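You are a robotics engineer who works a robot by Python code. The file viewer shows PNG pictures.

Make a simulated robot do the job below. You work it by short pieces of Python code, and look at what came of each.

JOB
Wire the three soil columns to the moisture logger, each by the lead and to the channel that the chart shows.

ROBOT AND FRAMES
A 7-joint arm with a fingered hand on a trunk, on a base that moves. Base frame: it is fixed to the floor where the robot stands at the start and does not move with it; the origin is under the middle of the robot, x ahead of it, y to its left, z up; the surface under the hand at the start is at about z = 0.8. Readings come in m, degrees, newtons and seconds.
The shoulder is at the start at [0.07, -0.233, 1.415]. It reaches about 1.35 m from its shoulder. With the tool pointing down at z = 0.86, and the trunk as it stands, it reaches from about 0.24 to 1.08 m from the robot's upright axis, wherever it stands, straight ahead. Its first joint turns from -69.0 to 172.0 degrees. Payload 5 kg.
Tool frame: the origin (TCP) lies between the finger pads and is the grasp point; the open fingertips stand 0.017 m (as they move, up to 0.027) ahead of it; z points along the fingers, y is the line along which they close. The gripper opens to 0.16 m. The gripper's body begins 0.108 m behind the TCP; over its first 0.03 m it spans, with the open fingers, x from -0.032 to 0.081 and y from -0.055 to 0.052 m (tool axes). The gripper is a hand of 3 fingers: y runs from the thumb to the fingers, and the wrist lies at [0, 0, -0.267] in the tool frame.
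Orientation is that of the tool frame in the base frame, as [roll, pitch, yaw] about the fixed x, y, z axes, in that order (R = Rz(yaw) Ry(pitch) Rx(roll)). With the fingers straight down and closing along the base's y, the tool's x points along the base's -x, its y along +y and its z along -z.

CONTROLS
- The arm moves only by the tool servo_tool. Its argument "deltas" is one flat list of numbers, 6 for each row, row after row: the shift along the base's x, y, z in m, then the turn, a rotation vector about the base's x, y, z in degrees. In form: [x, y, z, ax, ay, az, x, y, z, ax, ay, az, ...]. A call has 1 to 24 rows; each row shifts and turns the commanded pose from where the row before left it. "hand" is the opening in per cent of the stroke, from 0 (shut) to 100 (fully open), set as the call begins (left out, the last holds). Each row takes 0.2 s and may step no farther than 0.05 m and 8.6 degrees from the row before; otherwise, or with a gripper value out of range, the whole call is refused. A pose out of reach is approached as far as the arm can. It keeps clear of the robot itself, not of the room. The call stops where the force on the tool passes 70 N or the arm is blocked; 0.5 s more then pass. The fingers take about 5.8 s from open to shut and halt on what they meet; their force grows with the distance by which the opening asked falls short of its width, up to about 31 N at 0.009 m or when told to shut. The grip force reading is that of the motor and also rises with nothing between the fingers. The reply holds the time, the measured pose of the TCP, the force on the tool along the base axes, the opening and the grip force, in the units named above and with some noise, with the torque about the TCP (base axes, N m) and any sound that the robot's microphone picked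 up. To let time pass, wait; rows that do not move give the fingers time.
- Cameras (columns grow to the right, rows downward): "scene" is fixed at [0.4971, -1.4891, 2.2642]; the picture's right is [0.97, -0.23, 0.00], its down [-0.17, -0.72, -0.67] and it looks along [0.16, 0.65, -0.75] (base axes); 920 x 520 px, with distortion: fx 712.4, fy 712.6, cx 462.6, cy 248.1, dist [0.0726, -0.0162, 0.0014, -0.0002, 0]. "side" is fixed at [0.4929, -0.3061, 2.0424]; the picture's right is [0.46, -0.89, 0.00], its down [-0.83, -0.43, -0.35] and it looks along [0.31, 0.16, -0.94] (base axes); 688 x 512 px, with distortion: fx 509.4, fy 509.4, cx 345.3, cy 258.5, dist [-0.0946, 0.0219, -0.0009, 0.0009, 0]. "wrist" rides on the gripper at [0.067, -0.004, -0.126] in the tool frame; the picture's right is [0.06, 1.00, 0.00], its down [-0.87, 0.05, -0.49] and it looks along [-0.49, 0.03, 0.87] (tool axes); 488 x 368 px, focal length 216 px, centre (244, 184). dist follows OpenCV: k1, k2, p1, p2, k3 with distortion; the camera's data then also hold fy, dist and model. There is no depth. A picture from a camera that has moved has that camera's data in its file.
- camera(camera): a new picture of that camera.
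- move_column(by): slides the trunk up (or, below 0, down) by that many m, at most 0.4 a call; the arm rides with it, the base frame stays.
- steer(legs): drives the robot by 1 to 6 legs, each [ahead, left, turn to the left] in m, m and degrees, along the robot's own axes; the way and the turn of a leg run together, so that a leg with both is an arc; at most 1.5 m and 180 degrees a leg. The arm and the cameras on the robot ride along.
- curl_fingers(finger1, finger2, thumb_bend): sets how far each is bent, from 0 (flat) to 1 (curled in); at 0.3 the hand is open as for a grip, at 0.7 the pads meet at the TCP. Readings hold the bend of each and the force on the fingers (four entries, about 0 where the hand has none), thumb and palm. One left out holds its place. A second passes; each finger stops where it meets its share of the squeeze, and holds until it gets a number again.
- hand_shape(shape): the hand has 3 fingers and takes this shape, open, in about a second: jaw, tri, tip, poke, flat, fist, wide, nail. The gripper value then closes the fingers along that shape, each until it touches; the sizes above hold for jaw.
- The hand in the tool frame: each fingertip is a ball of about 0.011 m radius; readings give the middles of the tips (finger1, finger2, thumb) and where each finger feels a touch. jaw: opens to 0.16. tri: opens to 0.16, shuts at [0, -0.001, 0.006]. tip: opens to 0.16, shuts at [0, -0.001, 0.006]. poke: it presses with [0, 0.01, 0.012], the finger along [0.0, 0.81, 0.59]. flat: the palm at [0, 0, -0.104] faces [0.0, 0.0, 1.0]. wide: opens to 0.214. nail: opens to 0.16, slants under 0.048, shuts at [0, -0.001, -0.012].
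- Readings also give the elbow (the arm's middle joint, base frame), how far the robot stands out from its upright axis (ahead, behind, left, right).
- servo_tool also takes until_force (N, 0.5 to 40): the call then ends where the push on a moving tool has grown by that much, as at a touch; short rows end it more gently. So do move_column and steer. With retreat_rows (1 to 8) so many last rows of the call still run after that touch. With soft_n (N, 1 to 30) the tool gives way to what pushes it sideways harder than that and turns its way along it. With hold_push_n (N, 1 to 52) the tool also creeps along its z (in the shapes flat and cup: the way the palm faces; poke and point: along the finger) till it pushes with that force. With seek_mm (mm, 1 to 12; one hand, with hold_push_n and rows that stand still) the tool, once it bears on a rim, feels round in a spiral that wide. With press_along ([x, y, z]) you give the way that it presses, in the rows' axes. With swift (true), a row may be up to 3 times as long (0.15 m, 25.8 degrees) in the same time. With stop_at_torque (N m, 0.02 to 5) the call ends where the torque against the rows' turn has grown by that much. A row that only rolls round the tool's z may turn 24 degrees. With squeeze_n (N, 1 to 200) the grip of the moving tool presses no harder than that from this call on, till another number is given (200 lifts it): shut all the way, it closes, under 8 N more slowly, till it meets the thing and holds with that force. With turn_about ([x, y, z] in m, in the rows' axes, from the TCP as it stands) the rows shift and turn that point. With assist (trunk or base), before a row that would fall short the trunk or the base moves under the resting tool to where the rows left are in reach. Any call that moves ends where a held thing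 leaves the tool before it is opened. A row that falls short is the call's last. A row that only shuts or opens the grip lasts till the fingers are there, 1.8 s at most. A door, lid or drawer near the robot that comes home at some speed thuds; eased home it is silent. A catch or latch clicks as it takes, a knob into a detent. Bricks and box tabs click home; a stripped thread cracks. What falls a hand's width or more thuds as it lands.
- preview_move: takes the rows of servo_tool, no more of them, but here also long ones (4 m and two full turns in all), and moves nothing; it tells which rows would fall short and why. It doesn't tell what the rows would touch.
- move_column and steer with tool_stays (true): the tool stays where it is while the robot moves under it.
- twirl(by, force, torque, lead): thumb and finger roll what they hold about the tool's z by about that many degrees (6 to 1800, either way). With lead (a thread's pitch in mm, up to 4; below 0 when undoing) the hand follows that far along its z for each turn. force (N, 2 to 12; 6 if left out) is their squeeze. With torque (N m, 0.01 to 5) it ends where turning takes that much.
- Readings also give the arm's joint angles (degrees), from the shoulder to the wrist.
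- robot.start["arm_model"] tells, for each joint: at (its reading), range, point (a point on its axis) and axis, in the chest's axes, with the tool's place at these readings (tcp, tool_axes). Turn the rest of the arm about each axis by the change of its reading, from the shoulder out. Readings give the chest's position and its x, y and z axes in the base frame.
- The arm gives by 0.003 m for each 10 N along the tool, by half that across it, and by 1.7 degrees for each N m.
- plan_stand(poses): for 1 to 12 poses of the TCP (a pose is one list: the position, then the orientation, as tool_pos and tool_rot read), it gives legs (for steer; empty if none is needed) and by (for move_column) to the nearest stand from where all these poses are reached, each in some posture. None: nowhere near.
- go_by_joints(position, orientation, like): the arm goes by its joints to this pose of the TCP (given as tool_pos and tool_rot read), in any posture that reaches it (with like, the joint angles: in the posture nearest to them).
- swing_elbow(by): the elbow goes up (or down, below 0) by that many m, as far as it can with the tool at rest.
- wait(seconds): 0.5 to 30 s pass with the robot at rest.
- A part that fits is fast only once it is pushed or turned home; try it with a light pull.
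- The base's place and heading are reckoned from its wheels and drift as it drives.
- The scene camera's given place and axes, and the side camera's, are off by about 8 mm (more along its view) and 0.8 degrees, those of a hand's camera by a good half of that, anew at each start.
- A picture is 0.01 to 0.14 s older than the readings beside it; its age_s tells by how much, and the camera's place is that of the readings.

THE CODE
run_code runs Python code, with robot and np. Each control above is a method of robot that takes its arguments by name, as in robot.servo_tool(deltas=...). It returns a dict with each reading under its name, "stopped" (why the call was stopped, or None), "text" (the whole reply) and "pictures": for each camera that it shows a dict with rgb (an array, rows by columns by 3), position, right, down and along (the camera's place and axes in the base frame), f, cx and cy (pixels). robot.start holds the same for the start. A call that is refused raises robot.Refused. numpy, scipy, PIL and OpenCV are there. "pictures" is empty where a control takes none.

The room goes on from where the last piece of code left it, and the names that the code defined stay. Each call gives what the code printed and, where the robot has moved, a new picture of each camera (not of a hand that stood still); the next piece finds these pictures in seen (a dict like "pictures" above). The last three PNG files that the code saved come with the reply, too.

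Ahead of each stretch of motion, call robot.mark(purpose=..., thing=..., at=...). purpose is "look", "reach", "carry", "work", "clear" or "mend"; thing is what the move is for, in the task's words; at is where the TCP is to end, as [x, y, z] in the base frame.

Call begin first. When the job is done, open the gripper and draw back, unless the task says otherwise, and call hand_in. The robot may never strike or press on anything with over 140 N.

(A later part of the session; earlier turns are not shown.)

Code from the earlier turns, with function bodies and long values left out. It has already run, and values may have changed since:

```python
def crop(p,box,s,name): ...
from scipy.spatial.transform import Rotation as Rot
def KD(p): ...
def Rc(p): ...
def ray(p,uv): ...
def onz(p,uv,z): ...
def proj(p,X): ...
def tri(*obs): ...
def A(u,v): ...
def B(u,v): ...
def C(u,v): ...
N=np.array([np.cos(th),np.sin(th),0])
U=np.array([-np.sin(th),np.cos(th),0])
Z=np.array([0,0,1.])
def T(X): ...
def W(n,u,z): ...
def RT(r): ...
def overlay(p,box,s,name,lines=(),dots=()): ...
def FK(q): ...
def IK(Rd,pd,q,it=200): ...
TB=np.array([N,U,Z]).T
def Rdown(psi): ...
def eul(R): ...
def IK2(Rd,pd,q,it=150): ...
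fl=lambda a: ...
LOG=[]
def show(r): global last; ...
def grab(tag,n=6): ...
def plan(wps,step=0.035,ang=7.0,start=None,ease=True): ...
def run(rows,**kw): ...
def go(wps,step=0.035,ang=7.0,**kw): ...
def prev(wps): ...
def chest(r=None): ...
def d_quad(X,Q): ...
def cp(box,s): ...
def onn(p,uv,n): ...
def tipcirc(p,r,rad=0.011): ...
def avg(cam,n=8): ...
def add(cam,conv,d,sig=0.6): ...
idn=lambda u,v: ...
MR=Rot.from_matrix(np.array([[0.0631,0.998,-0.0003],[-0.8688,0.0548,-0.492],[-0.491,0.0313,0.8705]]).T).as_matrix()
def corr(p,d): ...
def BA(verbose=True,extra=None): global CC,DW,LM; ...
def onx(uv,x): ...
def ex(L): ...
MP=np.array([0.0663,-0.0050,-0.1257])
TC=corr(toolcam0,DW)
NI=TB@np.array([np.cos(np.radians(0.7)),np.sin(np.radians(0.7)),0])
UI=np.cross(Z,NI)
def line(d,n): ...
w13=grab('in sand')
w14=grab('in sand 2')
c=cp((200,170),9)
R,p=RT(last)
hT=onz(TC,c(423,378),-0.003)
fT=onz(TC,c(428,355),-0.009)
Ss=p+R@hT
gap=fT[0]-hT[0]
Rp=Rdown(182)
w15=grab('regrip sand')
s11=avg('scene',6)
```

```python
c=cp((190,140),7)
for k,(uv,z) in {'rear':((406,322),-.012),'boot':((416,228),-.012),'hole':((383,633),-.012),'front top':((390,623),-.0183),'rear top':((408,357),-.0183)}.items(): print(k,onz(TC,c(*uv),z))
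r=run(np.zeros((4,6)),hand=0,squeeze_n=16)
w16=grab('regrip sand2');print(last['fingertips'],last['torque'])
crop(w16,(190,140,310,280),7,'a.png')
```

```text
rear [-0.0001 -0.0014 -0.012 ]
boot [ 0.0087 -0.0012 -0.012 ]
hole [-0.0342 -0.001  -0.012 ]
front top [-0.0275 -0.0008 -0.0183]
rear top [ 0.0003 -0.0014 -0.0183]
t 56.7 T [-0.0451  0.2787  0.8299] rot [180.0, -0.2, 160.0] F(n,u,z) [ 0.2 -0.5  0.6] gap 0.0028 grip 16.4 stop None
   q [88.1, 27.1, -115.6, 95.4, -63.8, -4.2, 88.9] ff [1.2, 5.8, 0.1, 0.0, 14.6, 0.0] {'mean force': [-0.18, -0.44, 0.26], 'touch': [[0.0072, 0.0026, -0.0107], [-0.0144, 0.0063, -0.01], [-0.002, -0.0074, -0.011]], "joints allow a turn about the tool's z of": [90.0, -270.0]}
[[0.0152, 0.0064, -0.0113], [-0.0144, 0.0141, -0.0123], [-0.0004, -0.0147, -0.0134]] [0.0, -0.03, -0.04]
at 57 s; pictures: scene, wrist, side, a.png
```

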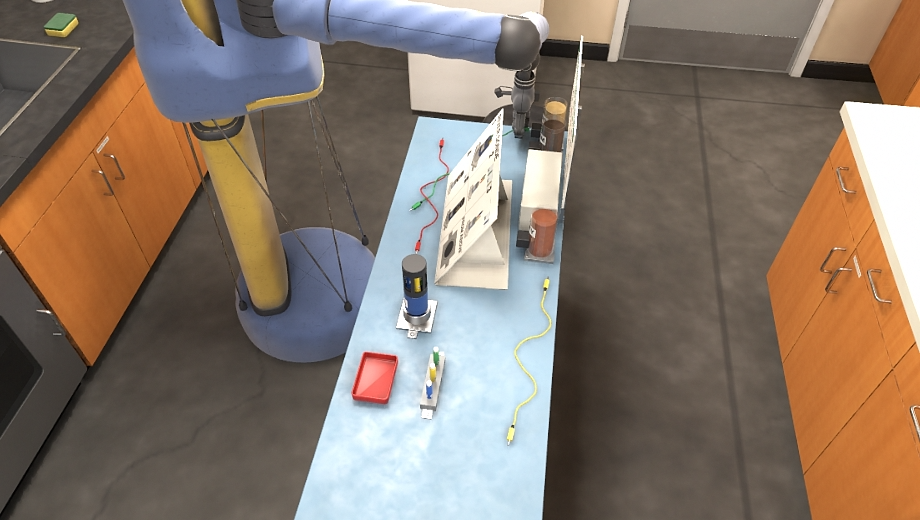

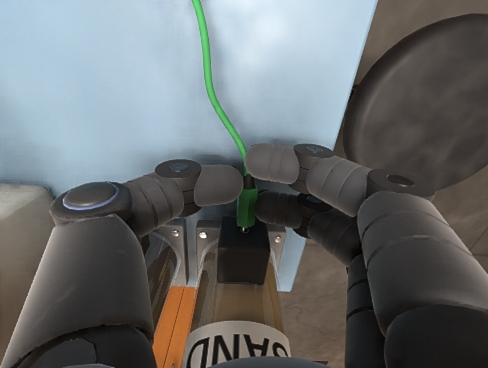

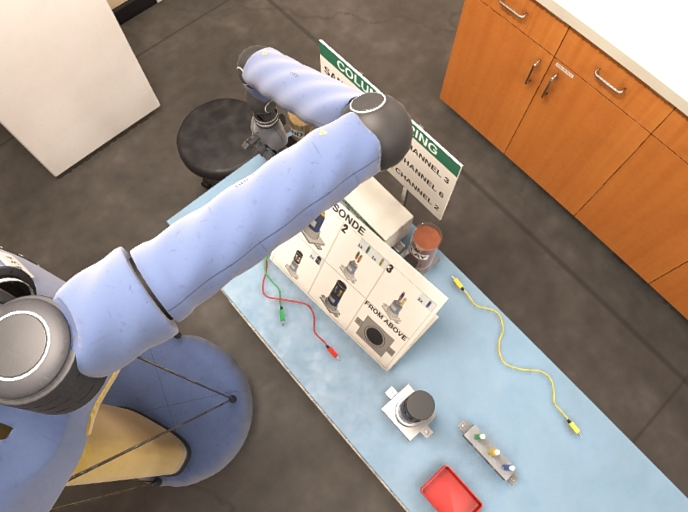

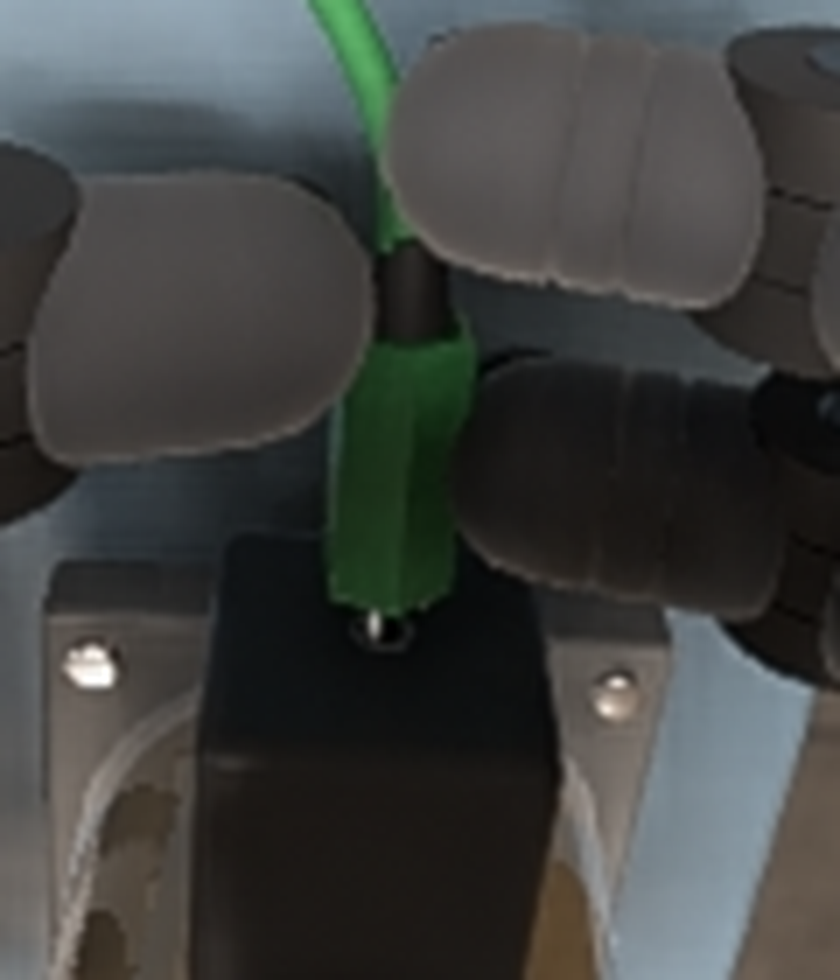

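```python
r=run(line(0.011*NI,10),until_force=14)
print(r['text'])
w17=grab('home sand')
crop(w17,(190,140,310,280),7,'a.png')
s11=avg('scene',6);crop(s11,(495,100,565,160),15,'c.png')
```

```text
t 58.9 T [-0.0441  0.2795  0.8311] rot [180.0, -0.1, 160.0] F(n,u,z) [-2.5 -2.1  2.1] gap 0.0025 grip 16.0 stop stopped in row 8: the force on the tool changed by as much as was asked; the commanded pose now lies on the row's line, as far along as the tool got
   q [88.0, 27.0, -115.5, 95.0, -63.9, -4.2, 88.5] ff [1.6, 6.2, 0.0, 0.0, 16.3, 0.0] {'touch': [[0.0077, 0.0032, -0.012], [-0.0155, 0.0059, -0.0095], [-0.0019, -0.0072, -0.0122]], "joints allow a turn about the tool's z of": [90.0, -270.0], 'stopped in row 8': "the force on the tool changed by as much as was asked; the commanded pose now lies on the row's line, as far along as the tool got"}
clock: 58.9
tool_pos: [1.0834, 0.2219, 0.8311]
tool_rot: [180.0, -0.1, 160.0]
contact_force: [-3.1, -1.0, 2.1]
torque: [0.0, -0.06, 0.0]
finger_gap: 0.0025
grip_force: 16.0
shape: nail
bend: [0.75, 0.73, 0.6]
finger forces: [1.6, 6.2, 0.0, 0.0, 16.3, 0.0]
fingertips: [[0.0152, 0.0064, -0.0113], [-0.0144, 0.0141, -0.0123], [-0.0004, -0.0147, -0.0134]]
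touch: [[0.0077, 0.0032, -0.012], [-0.0155, 0.0059, -0.0095], [-0.0019, -0.0072, -0.0122]]
joint angles: [88.0, 27.0, -115.5, 95.0, -63.9, -4.2, 88.5]
elbow: [0.925, -0.1208, 1.3846]
joints allow a turn about the tool's z of: [90.0, -270.0]
trunk travel left (down, up): [-0.809, 0.131]
robot x, y, heading: [0.3314, 0.3259, 0.7]
stands out: [0.826, 0.28, 0.28, 0.558]
chest position: [0.3375, 0.3204, 1.4175]
chest axes: [[0.9998, 0.0175, -0.0046], [-0.0175, 0.9998, 0.0032], [0.0047, -0.0031, 1.0]]
stopped in row 8: the force on the tool changed by as much as was asked; the commanded pose now lies on the row's line, as far along as the tool got
at 59 s; pictures: scene, wrist, side, a.png, c.png
```

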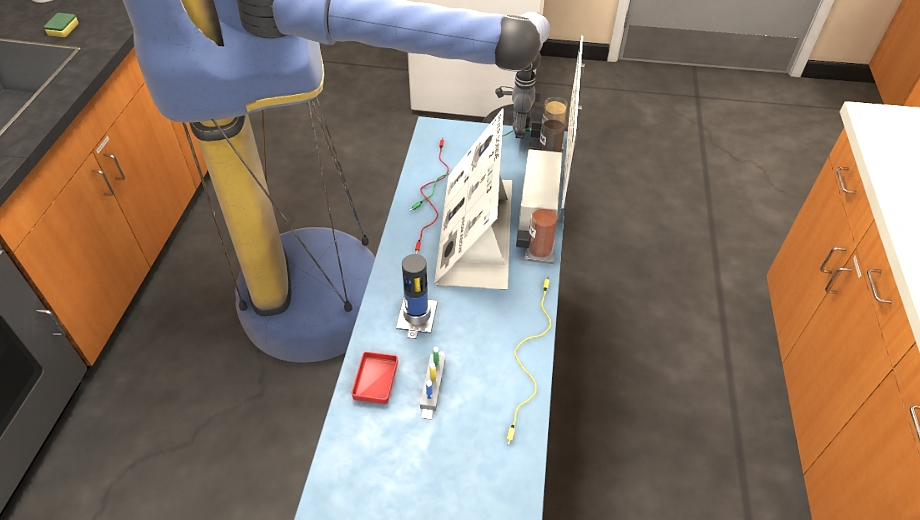

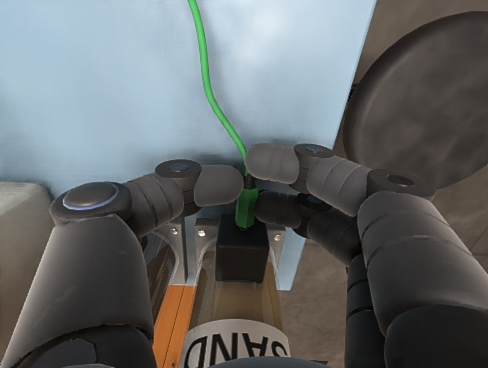

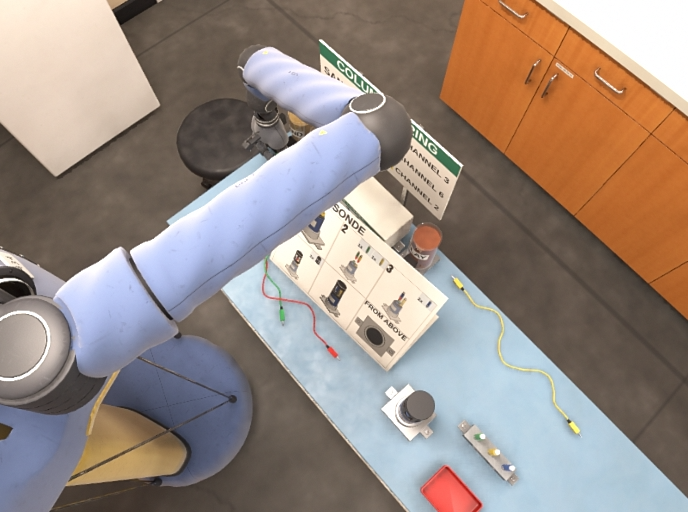

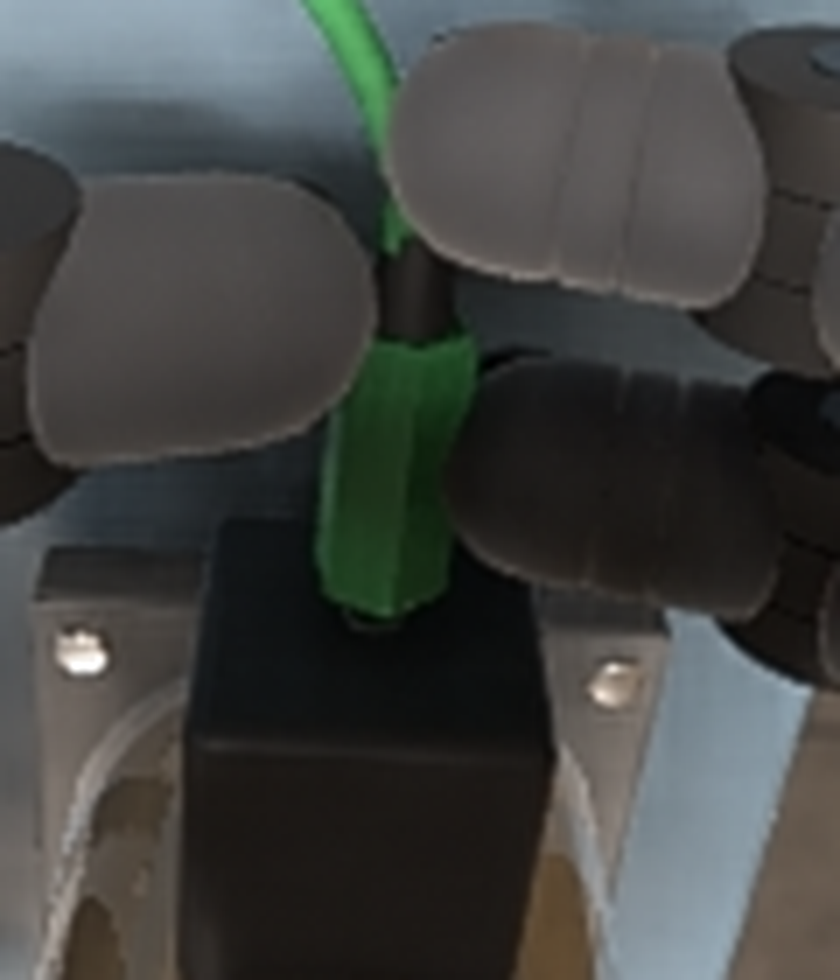

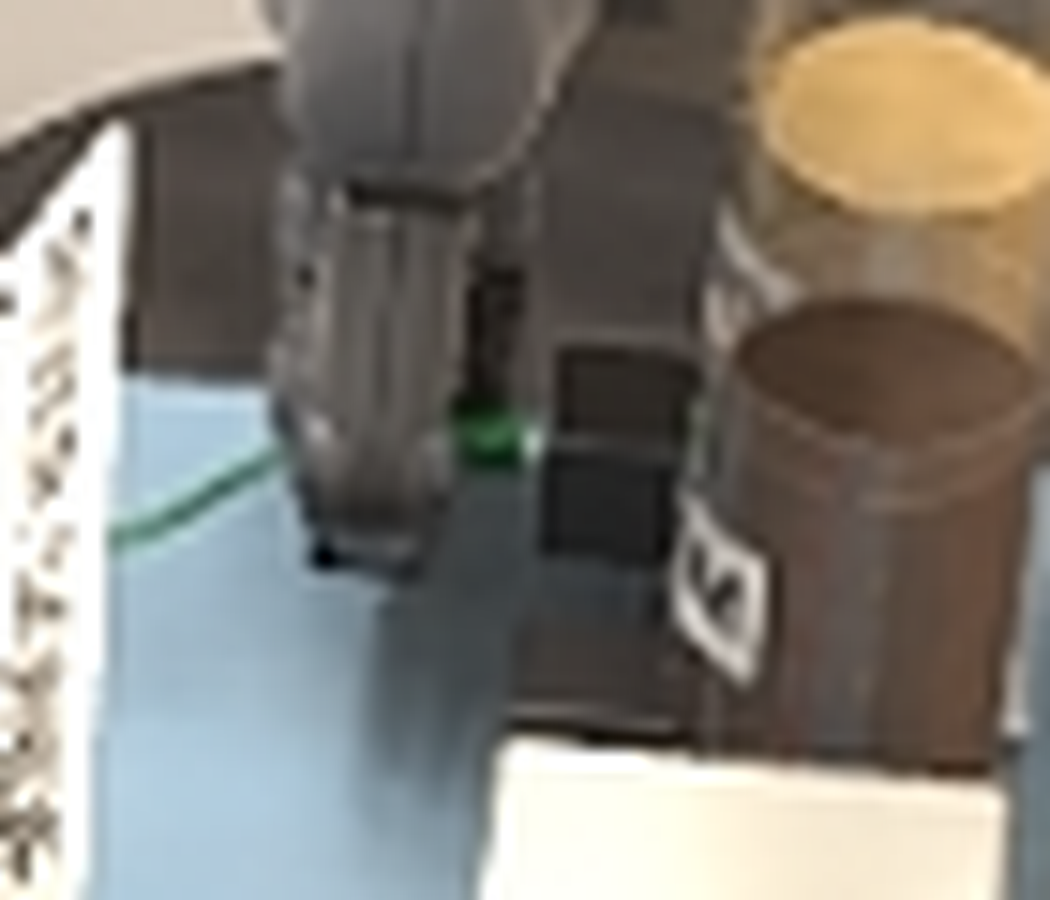

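```python
def step(d,n=2,hold=3,**kw):
    r=robot.servo_tool(deltas=fl(np.vstack([line(d,n),np.zeros((hold,6))])),**kw)
    global last
    last=r;LOG.append({k:v for k,v in r.items() if k!='pictures'})
    F=TB.T@np.array(r.get('mean force',r['contact_force']))
    print(r['clock'],T(r['tool_pos']),r['tool_rot'],'F',F.round(1),'M',(TB.T@np.array(r['torque'])).round(2),'ff',r['finger forces'],r['stopped'],[l for l in r['text'].split('\n') if 'sound' in l or 'click' in l or 'heard' in l])
    return F
F=step(0.002*NI-0.0012*UI)
for i in range(3):
    if F[0]<-13: break
    F=step(0.0015*NI+np.clip(F[1]*0.0003,-.001,.001)*UI+np.clip(F[2]*0.0003,-.001,.001)*Z)
w17=grab('home sand')
crop(w17,(190,140,310,280),7,'a.png')
s11=avg('scene',6);crop(s11,(495,100,565,160),15,'c.png')
```

```text
59.9 [-0.0412  0.2786  0.8299] [180.0, -0.1, 160.0] F [-6.7  0.1  1.8] M [ 0.05 -0.07 -0.01] ff [2.2, 7.7, 0.0, 0.0, 15.6, 0.0] None []
61.0 [-0.0427  0.2777  0.8315] [-179.9, -0.2, 160.1] F [-9.4  0.2  0.5] M [ 0.   -0.09  0.02] ff [2.7, 7.4, 0.1, 0.0, 15.1, 0.1] None []
62.1 [-0.0412  0.2773  0.8318] [-179.9, -0.2, 160.1] F [-9.6  0.3  0.3] M [-0.01 -0.11  0.01] ff [2.9, 7.0, 0.1, 0.0, 15.0, 0.1] None []
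63.2 [-0.0393  0.2777  0.8318] [-179.9, -0.2, 160.1] F [-9.  -0.6  0.4] M [-0.   -0.11 -0.01] ff [2.9, 6.1, 0.0, 0.0, 15.4, 0.0] None ['heard: snap']
at 63 s; pictures: scene, wrist, side, a.png, c.png
```

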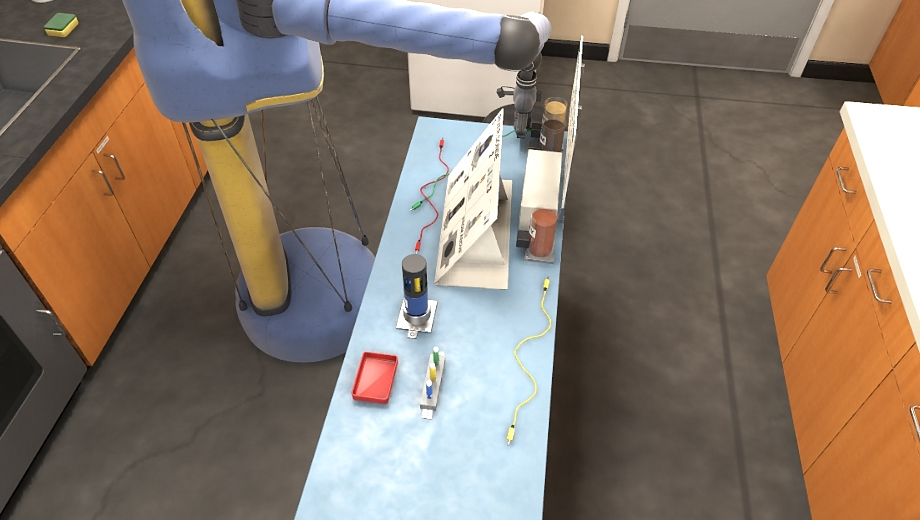

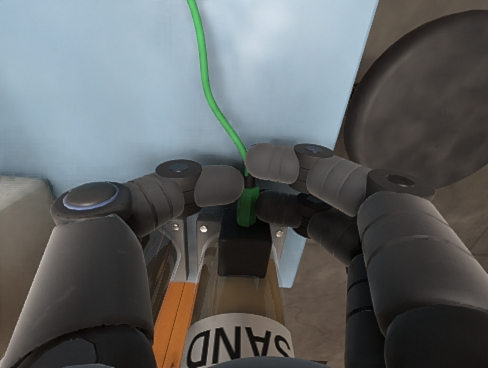

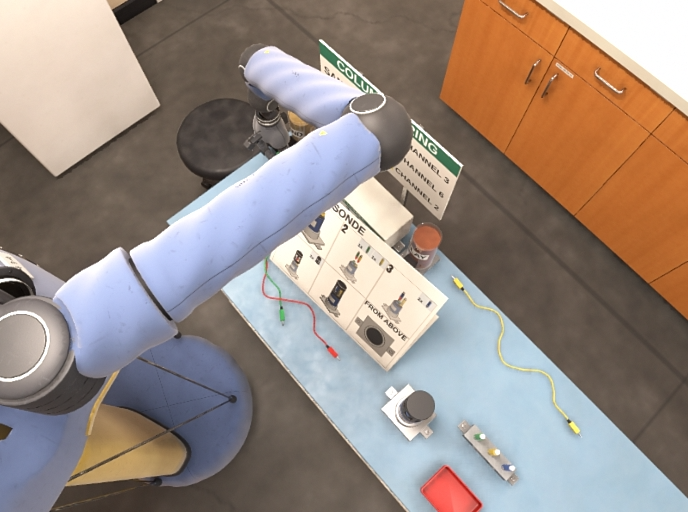

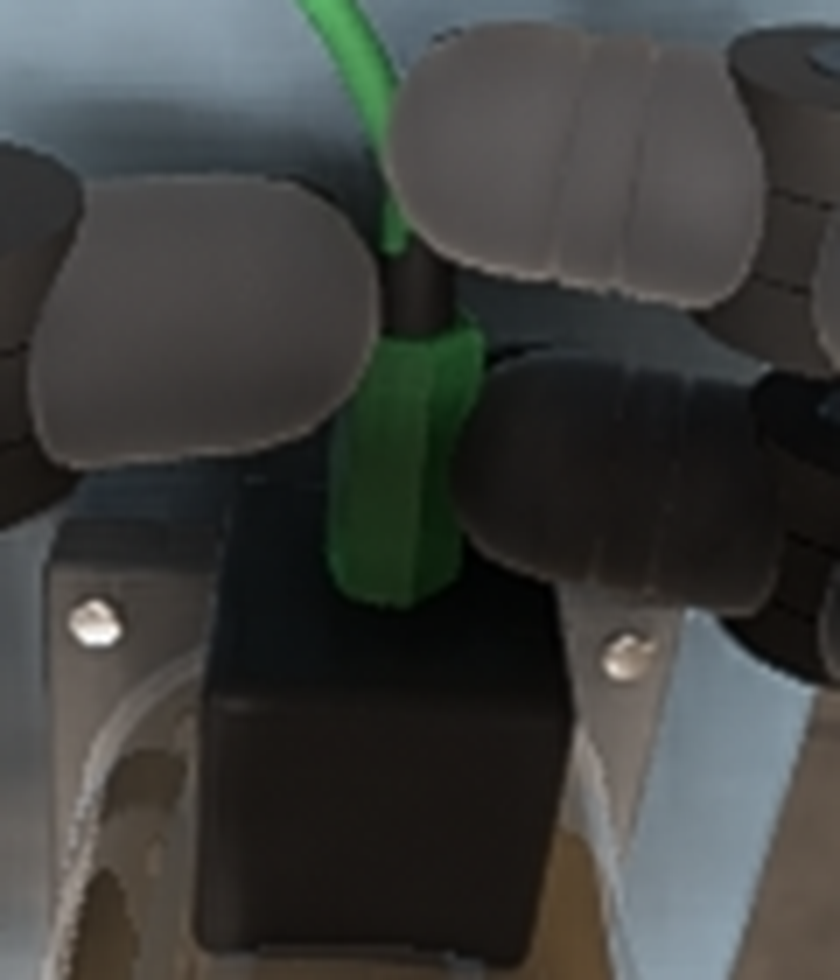

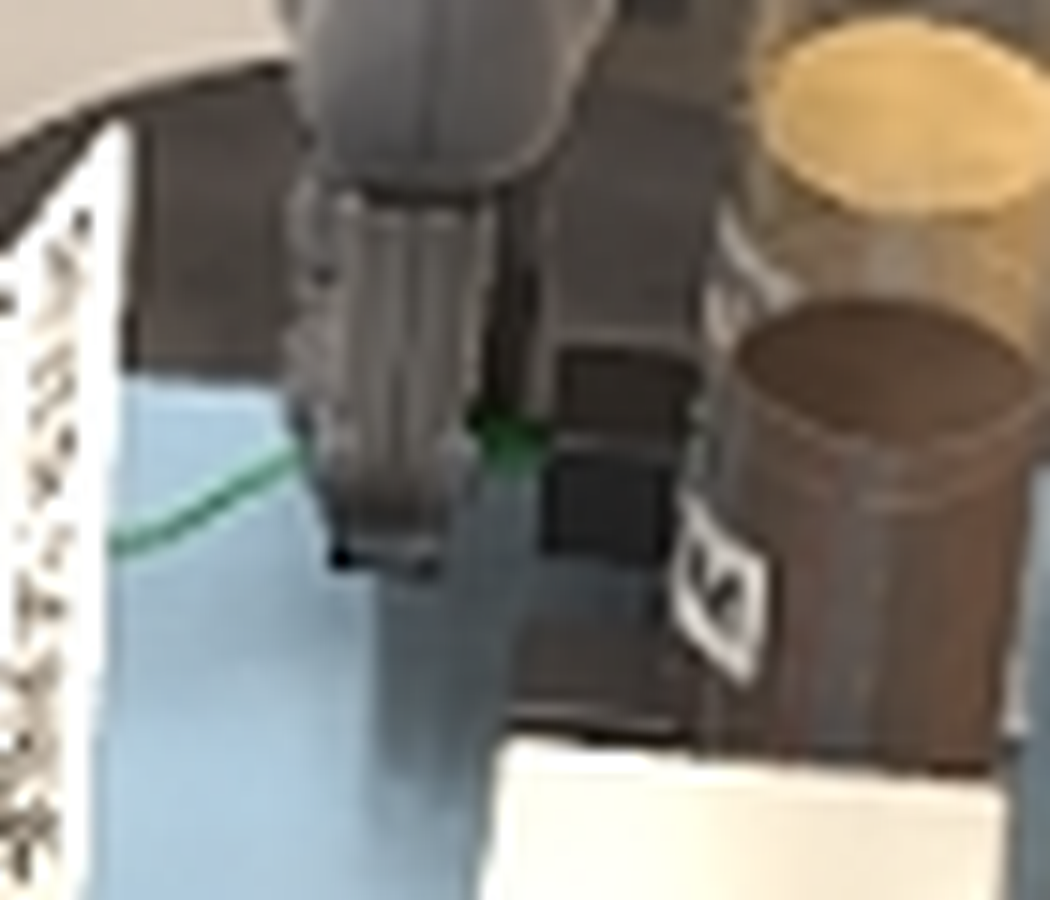

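```python
for i in range(3):
    F=step(0.0015*NI)
    if F[0]<-13: break
w18=grab('home sand');crop(w18,(190,140,310,280),7,'a.png')
```

```text
64.3 [-0.0388  0.2784  0.8308] [-179.9, -0.2, 160.0] F [-10.2  -0.8   0.4] M [-0.02 -0.12  0.  ] ff [3.2, 5.9, 0.0, 0.0, 15.7, 0.0] None []
65.4 [-0.0384  0.2784  0.8306] [179.9, -0.2, 160.1] F [-15.6   0.1   0.6] M [ 0.02 -0.14  0.  ] ff [4.9, 6.2, 0.0, 0.0, 15.9, 0.1] None []
at 65 s; pictures: scene, wrist, side, a.png
```

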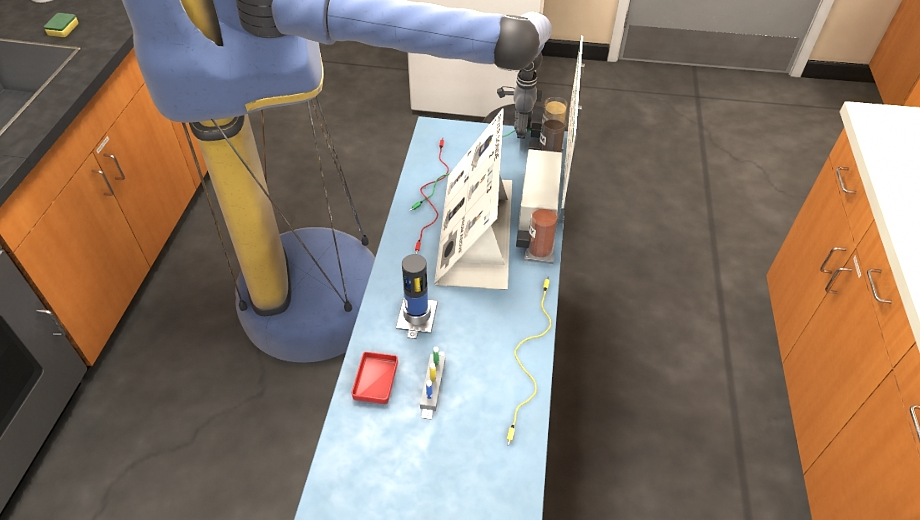

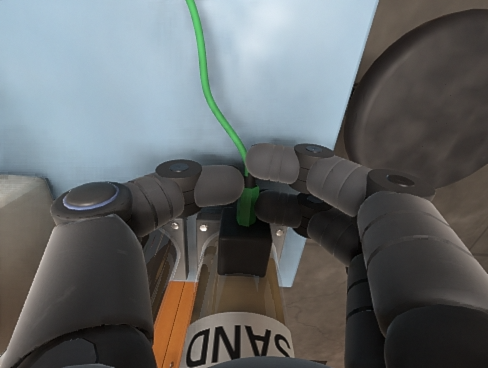

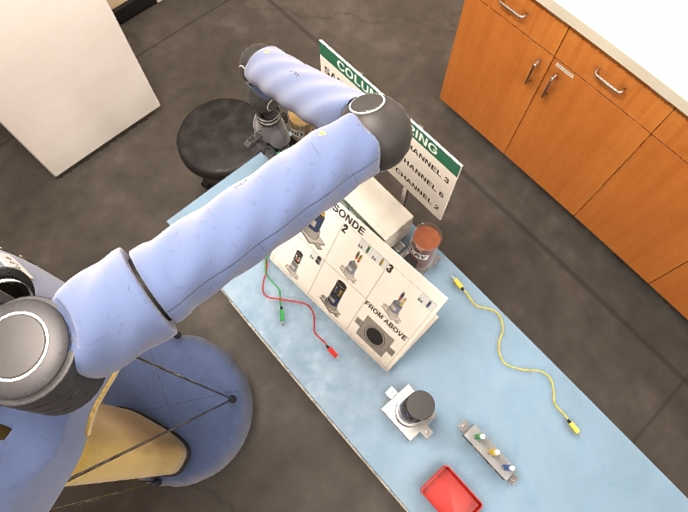

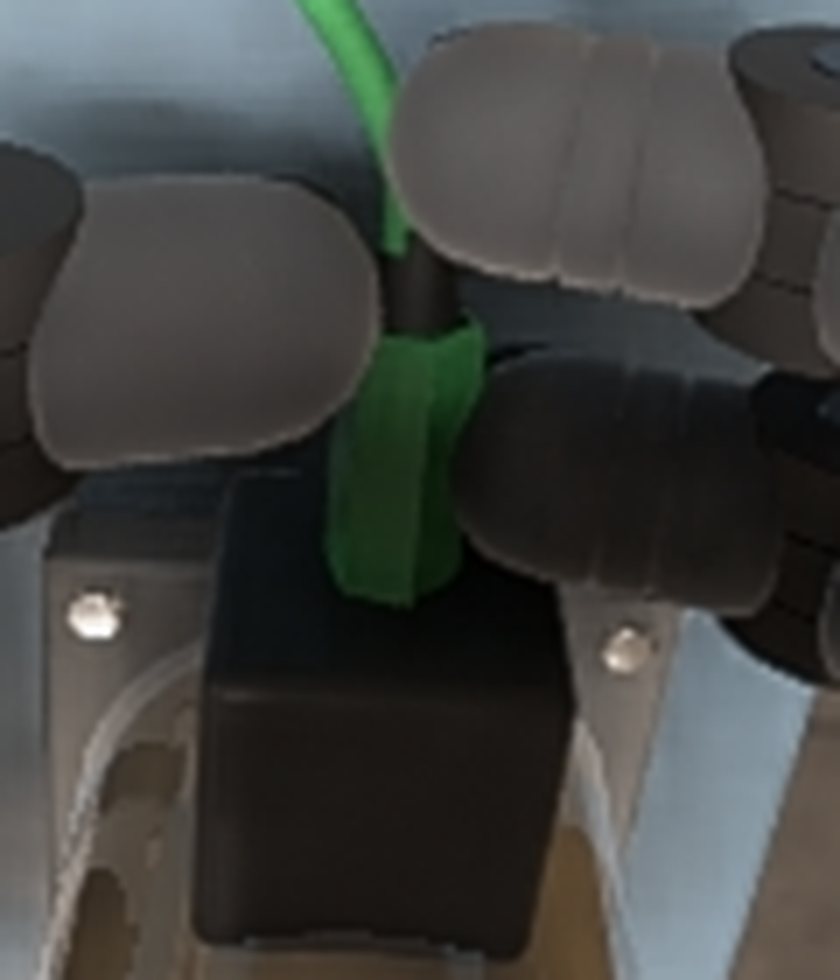

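```python
F=step(-0.0045*NI,n=3)
if F[0]<1.2: F=step(-(2.2-F[0])/3600*NI,n=1)
w19=grab('pull sand');crop(w19,(190,140,310,280),7,'a.png')
SC=CC['sc'];SD=CC['sd']
def fixed(cam,n=6):
    p=avg(cam,n);C_=SC if cam=='scene' else SD
    return p|{k:C_[k] for k in ('position','right','down','along')}
s=fixed('scene');crop(s,(390,120,500,260),7,'b.png')
```

```text
66.7 [-0.0392  0.2777  0.8315] [-180.0, -0.2, 159.9] F [-2.5  1.6  0.4] M [ 0.02 -0.03  0.01] ff [1.9, 7.1, 0.0, 0.0, 14.1, 0.1] None []
67.6 [-0.0395  0.2779  0.8313] [179.9, -0.2, 160.0] F [1.8 0.1 1. ] M [-0.04  0.01 -0.04] ff [1.2, 6.7, 0.0, 0.0, 14.1, 0.0] None []
at 68 s; pictures: scene, wrist, side, a.png, b.png
```

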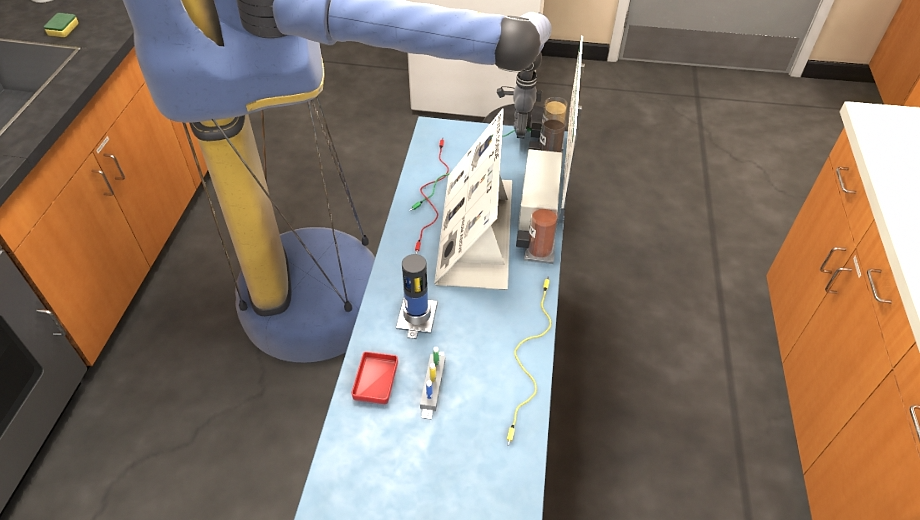

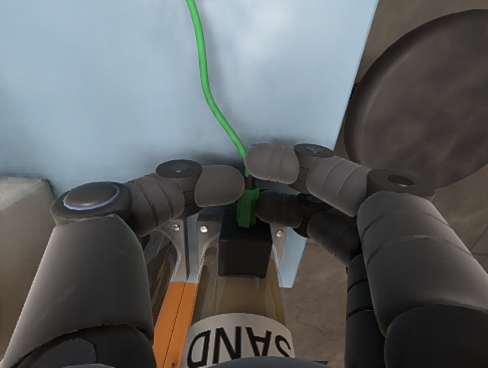

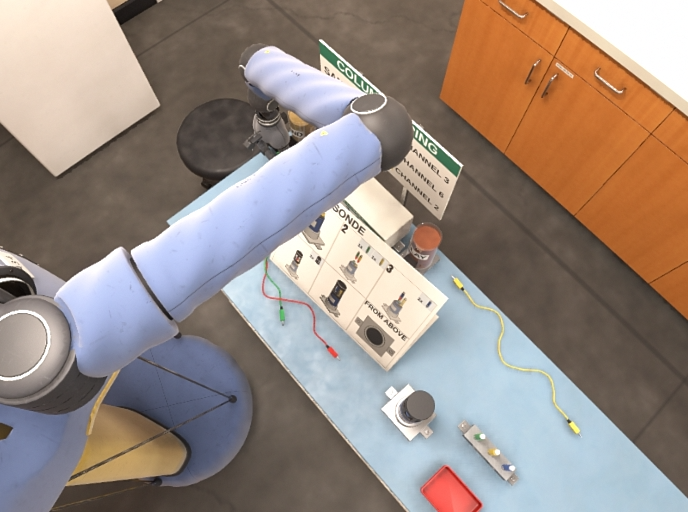

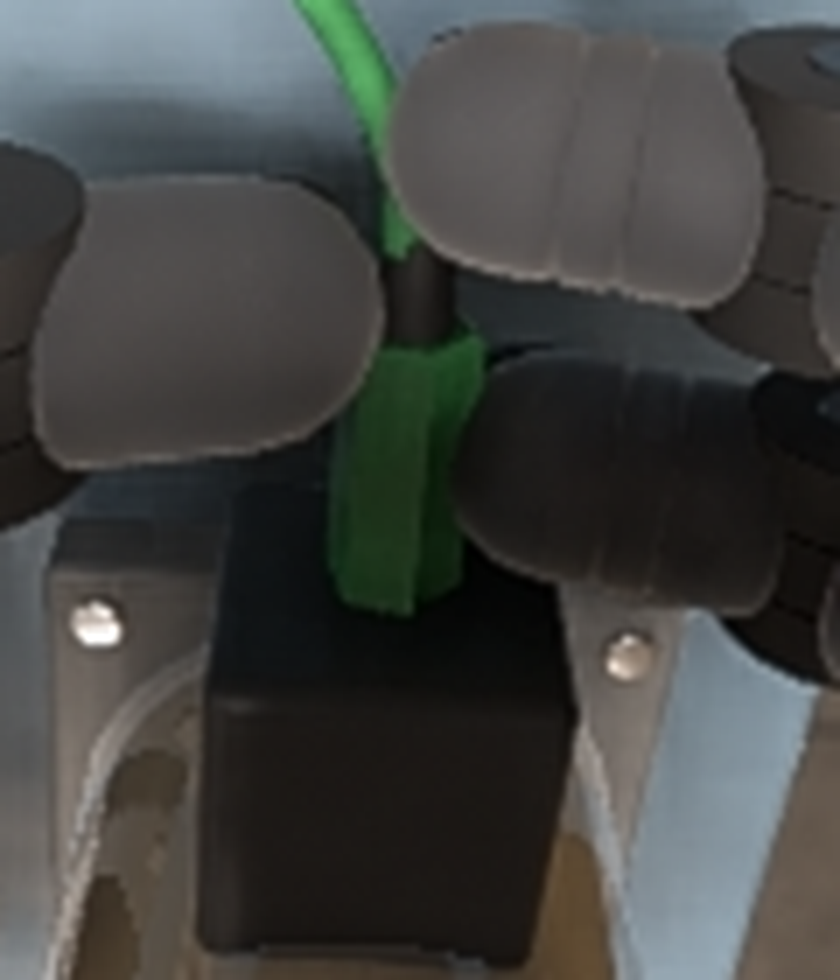

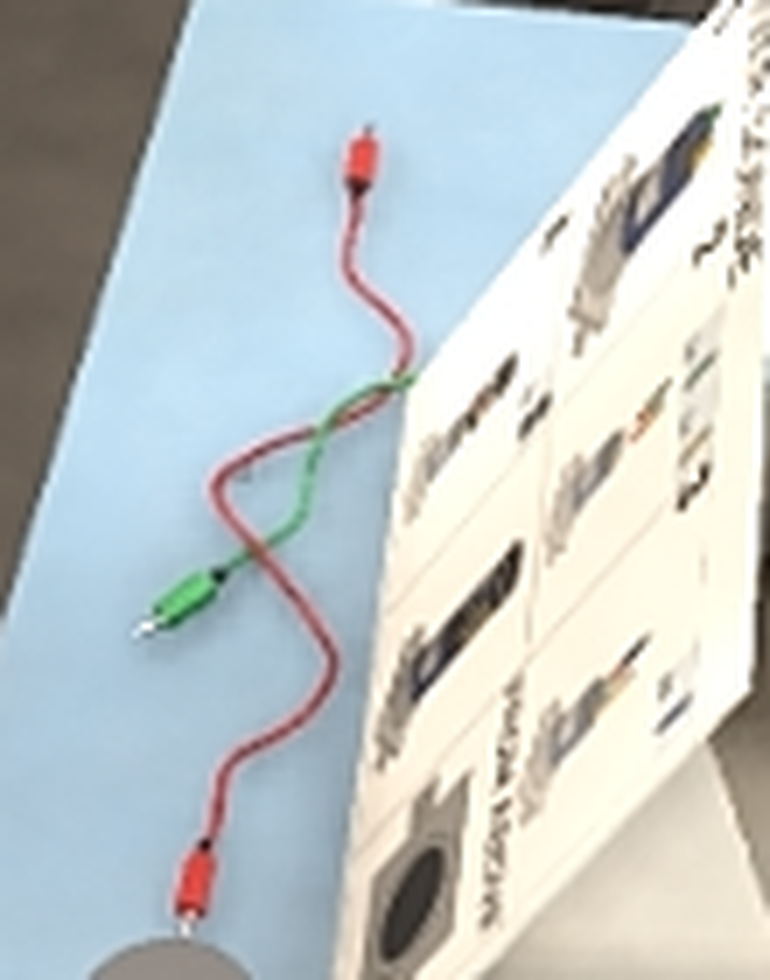

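```python
R,p=RT(last)
robot.mark(purpose='clear',thing='green lead',at=fl(p+0.04*Z-0.01*NI))
r=run(line(0.0005*NI,1),hand=14)
if r['finger_gap']<0.016: r=run(np.zeros((1,6)))
rA=W(-.2830,.2086,.8055)
robot.mark(purpose='reach',thing='red lead',at=fl(rA-0.01*U-0.006*Z))
r=go([(p+0.035*Z-0.006*NI,R),(W(-.16,.245,.895),Rdown(226)),(rA-0.01*U+0.03*Z,Rdown(272))],step=0.028,ang=8.2)
w20=grab('hover rA');crop(w20,(190,110,310,230),8,'a.png')
s20=fixed('scene');crop(s20,(495,100,565,160),15,'c.png')
```

```text
t 68.6 T [-0.0389  0.2775  0.8304] rot [180.0, -0.1, 160.0] F(n,u,z) [-0.2 -0.3  0.1] gap 0.022 grip 0.0 stop None
   q [87.9, 27.3, -115.2, 94.7, -64.2, -4.0, 88.0] ff [0.0, 0.0, 0.0, 0.0, 0.0, 0.0] {"joints allow a turn about the tool's z of": [90.0, -270.0]}
t 72.1 T [-0.285   0.1977  0.8366] rot [-179.7, 0.2, -109.7] F(n,u,z) [-0.7 -0.5  0. ] gap 0.0221 grip 0.1 stop None
   q [90.9, 26.9, -125.5, 126.8, -60.3, -20.1, 25.1] ff [0.0, 0.1, 0.0, 0.1, 0.0, 0.1] {"joints allow a turn about the tool's z of": [150.0, -200.0]}
at 72 s; pictures: scene, wrist, side, a.png, c.png
```

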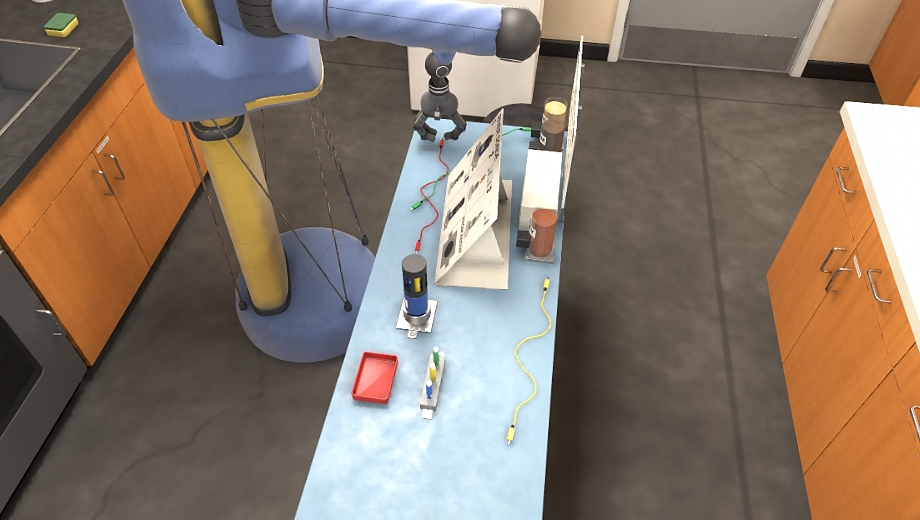

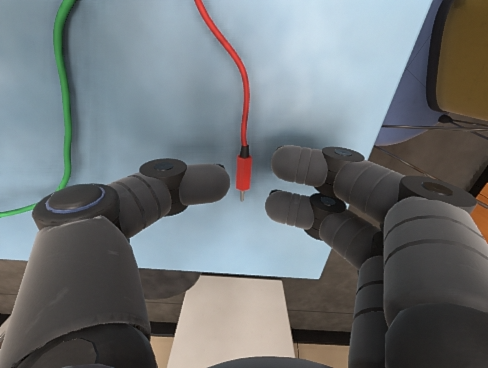

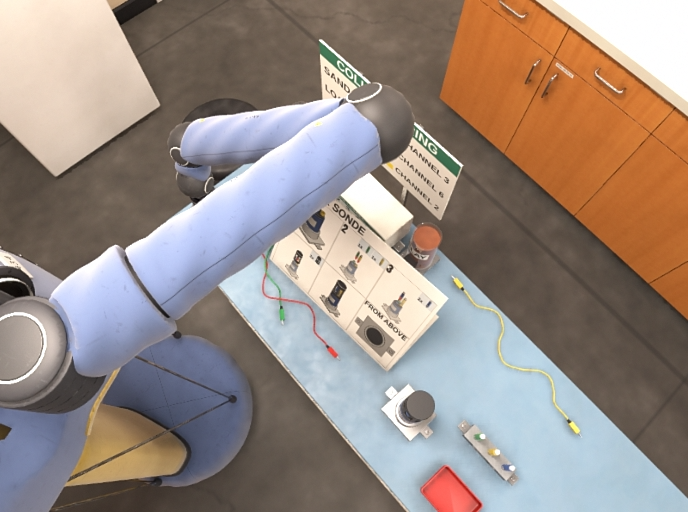

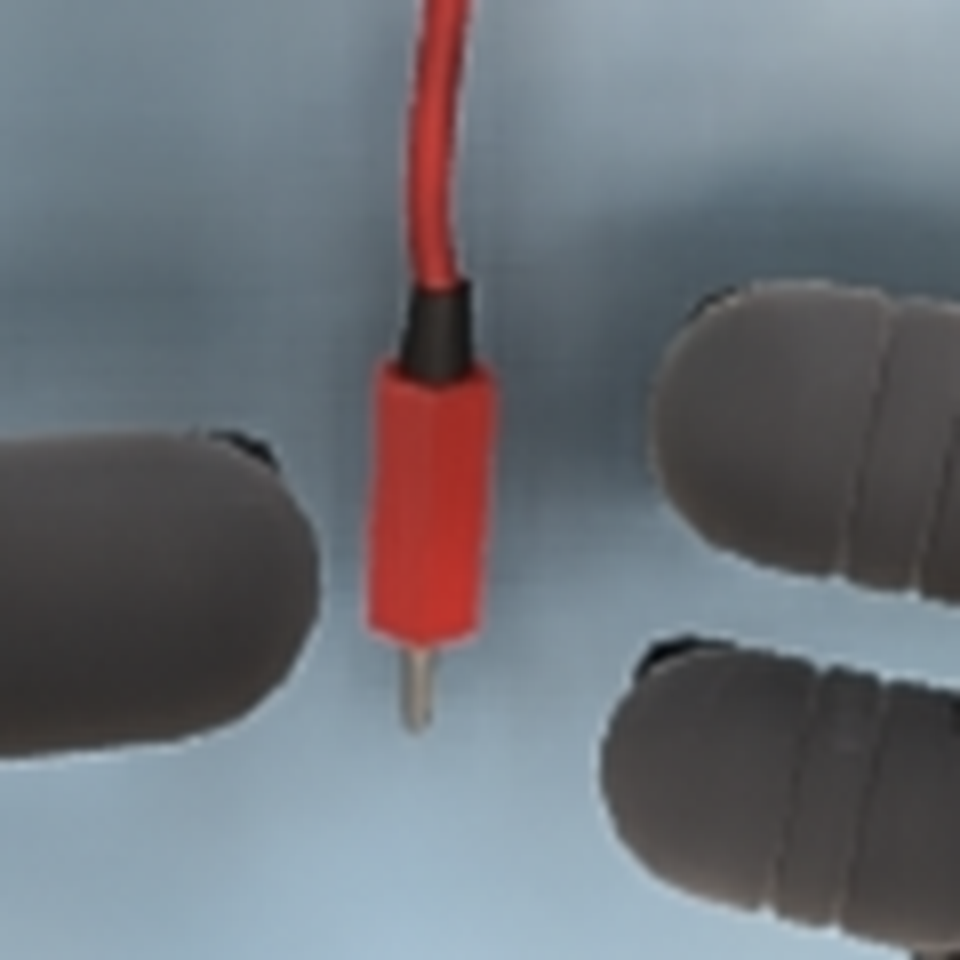

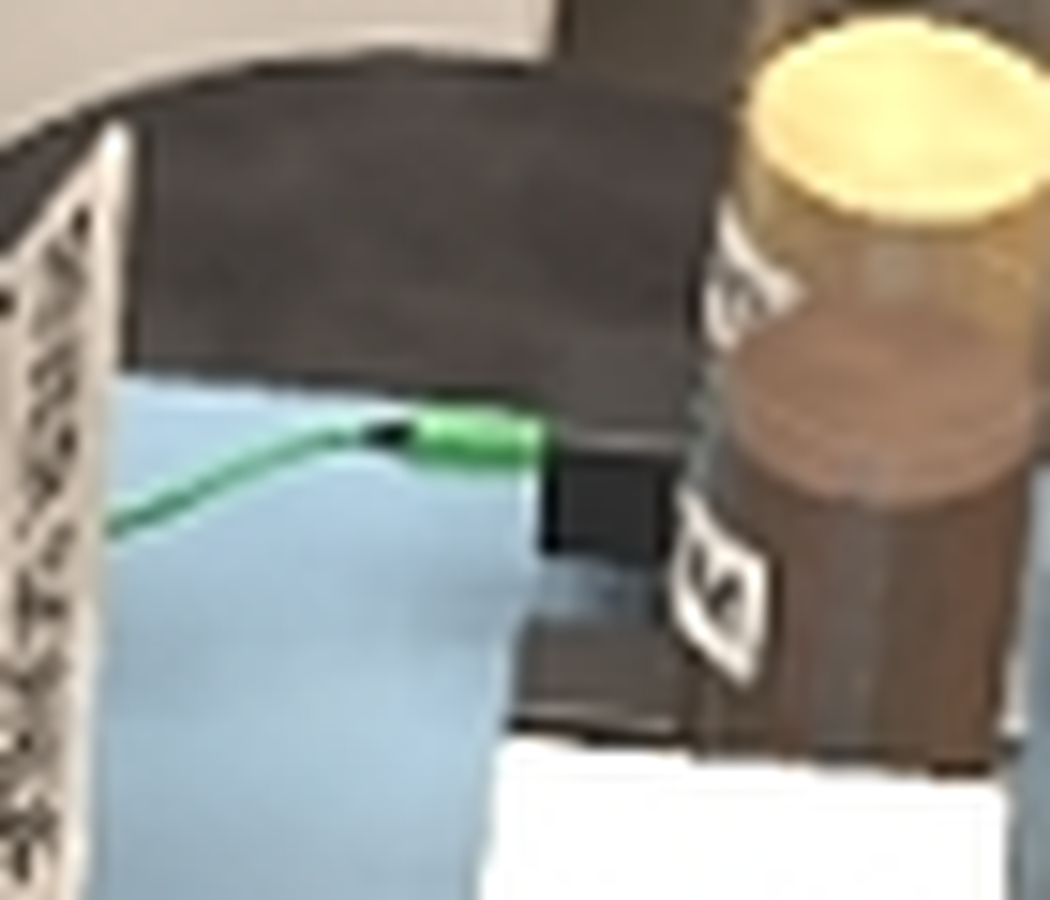

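```python
def best(w):
    # tool pose from the picture's pose and the reading, averaged
    R1,p1=RT(w['read']);Rw=Rot.from_matrix(Rc(w)).as_matrix();R2=Rw@MR.T;p2=w['position']-R2@MP
    return Rot.from_matrix([R1,R2]).mean().as_matrix(),(p1+p2)/2
def wcam(w):
    R,p=best(w);q=dict(w);q['position']=p+R@TC['position'];q['right'],q['down'],q['along']=(R@Rc(TC)).T;return q
def plugpose(w,boot,tip,z=0.8057):
    cw=wcam(w);a=onz(cw,boot,z);b_=onz(cw,tip,z);ax=(b_-a);L=np.linalg.norm(ax);ax/=L
    print('len',L,'dir',np.degrees(np.arctan2(ax@U,ax@N)),T((a+b_)/2))
    return (a+b_)/2+0.012*ax,ax   # front face, axis
def gob(w,wps,step=0.035,ang=7,**kw): return run(plan(wps,step,ang,start=best(w))[0],**kw)
c=cp((190,110),8)
fr,ax=plugpose(w20,c(441,284),c(417,735))
psi=np.degrees(np.arctan2(ax@U,ax@N))+180
gp=fr-0.0265*ax
r=gob(w20,[(np.r_[gp[:2],0.8015],Rdown(psi))],step=0.013)
w21=grab('at rA');crop(w21,(170,110,330,260),6,'a.png')
```

```text
len 0.05031620910032147 dir 93.01139639286151 [-0.2818  0.212   0.8057]
t 73.3 T [-0.2803  0.1991  0.8015] rot [179.5, -0.1, -108.2] F(n,u,z) [0.2 0.4 0.1] gap 0.0221 grip 0.1 stop None
   q [87.8, 26.6, -126.1, 123.1, -58.7, -20.6, 20.5] ff [0.1, 0.1, 0.0, 0.0, 0.0, 0.1] {"joints allow a turn about the tool's z of": [150.0, -190.0]}
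at 73 s; pictures: scene, wrist, side, a.png
```

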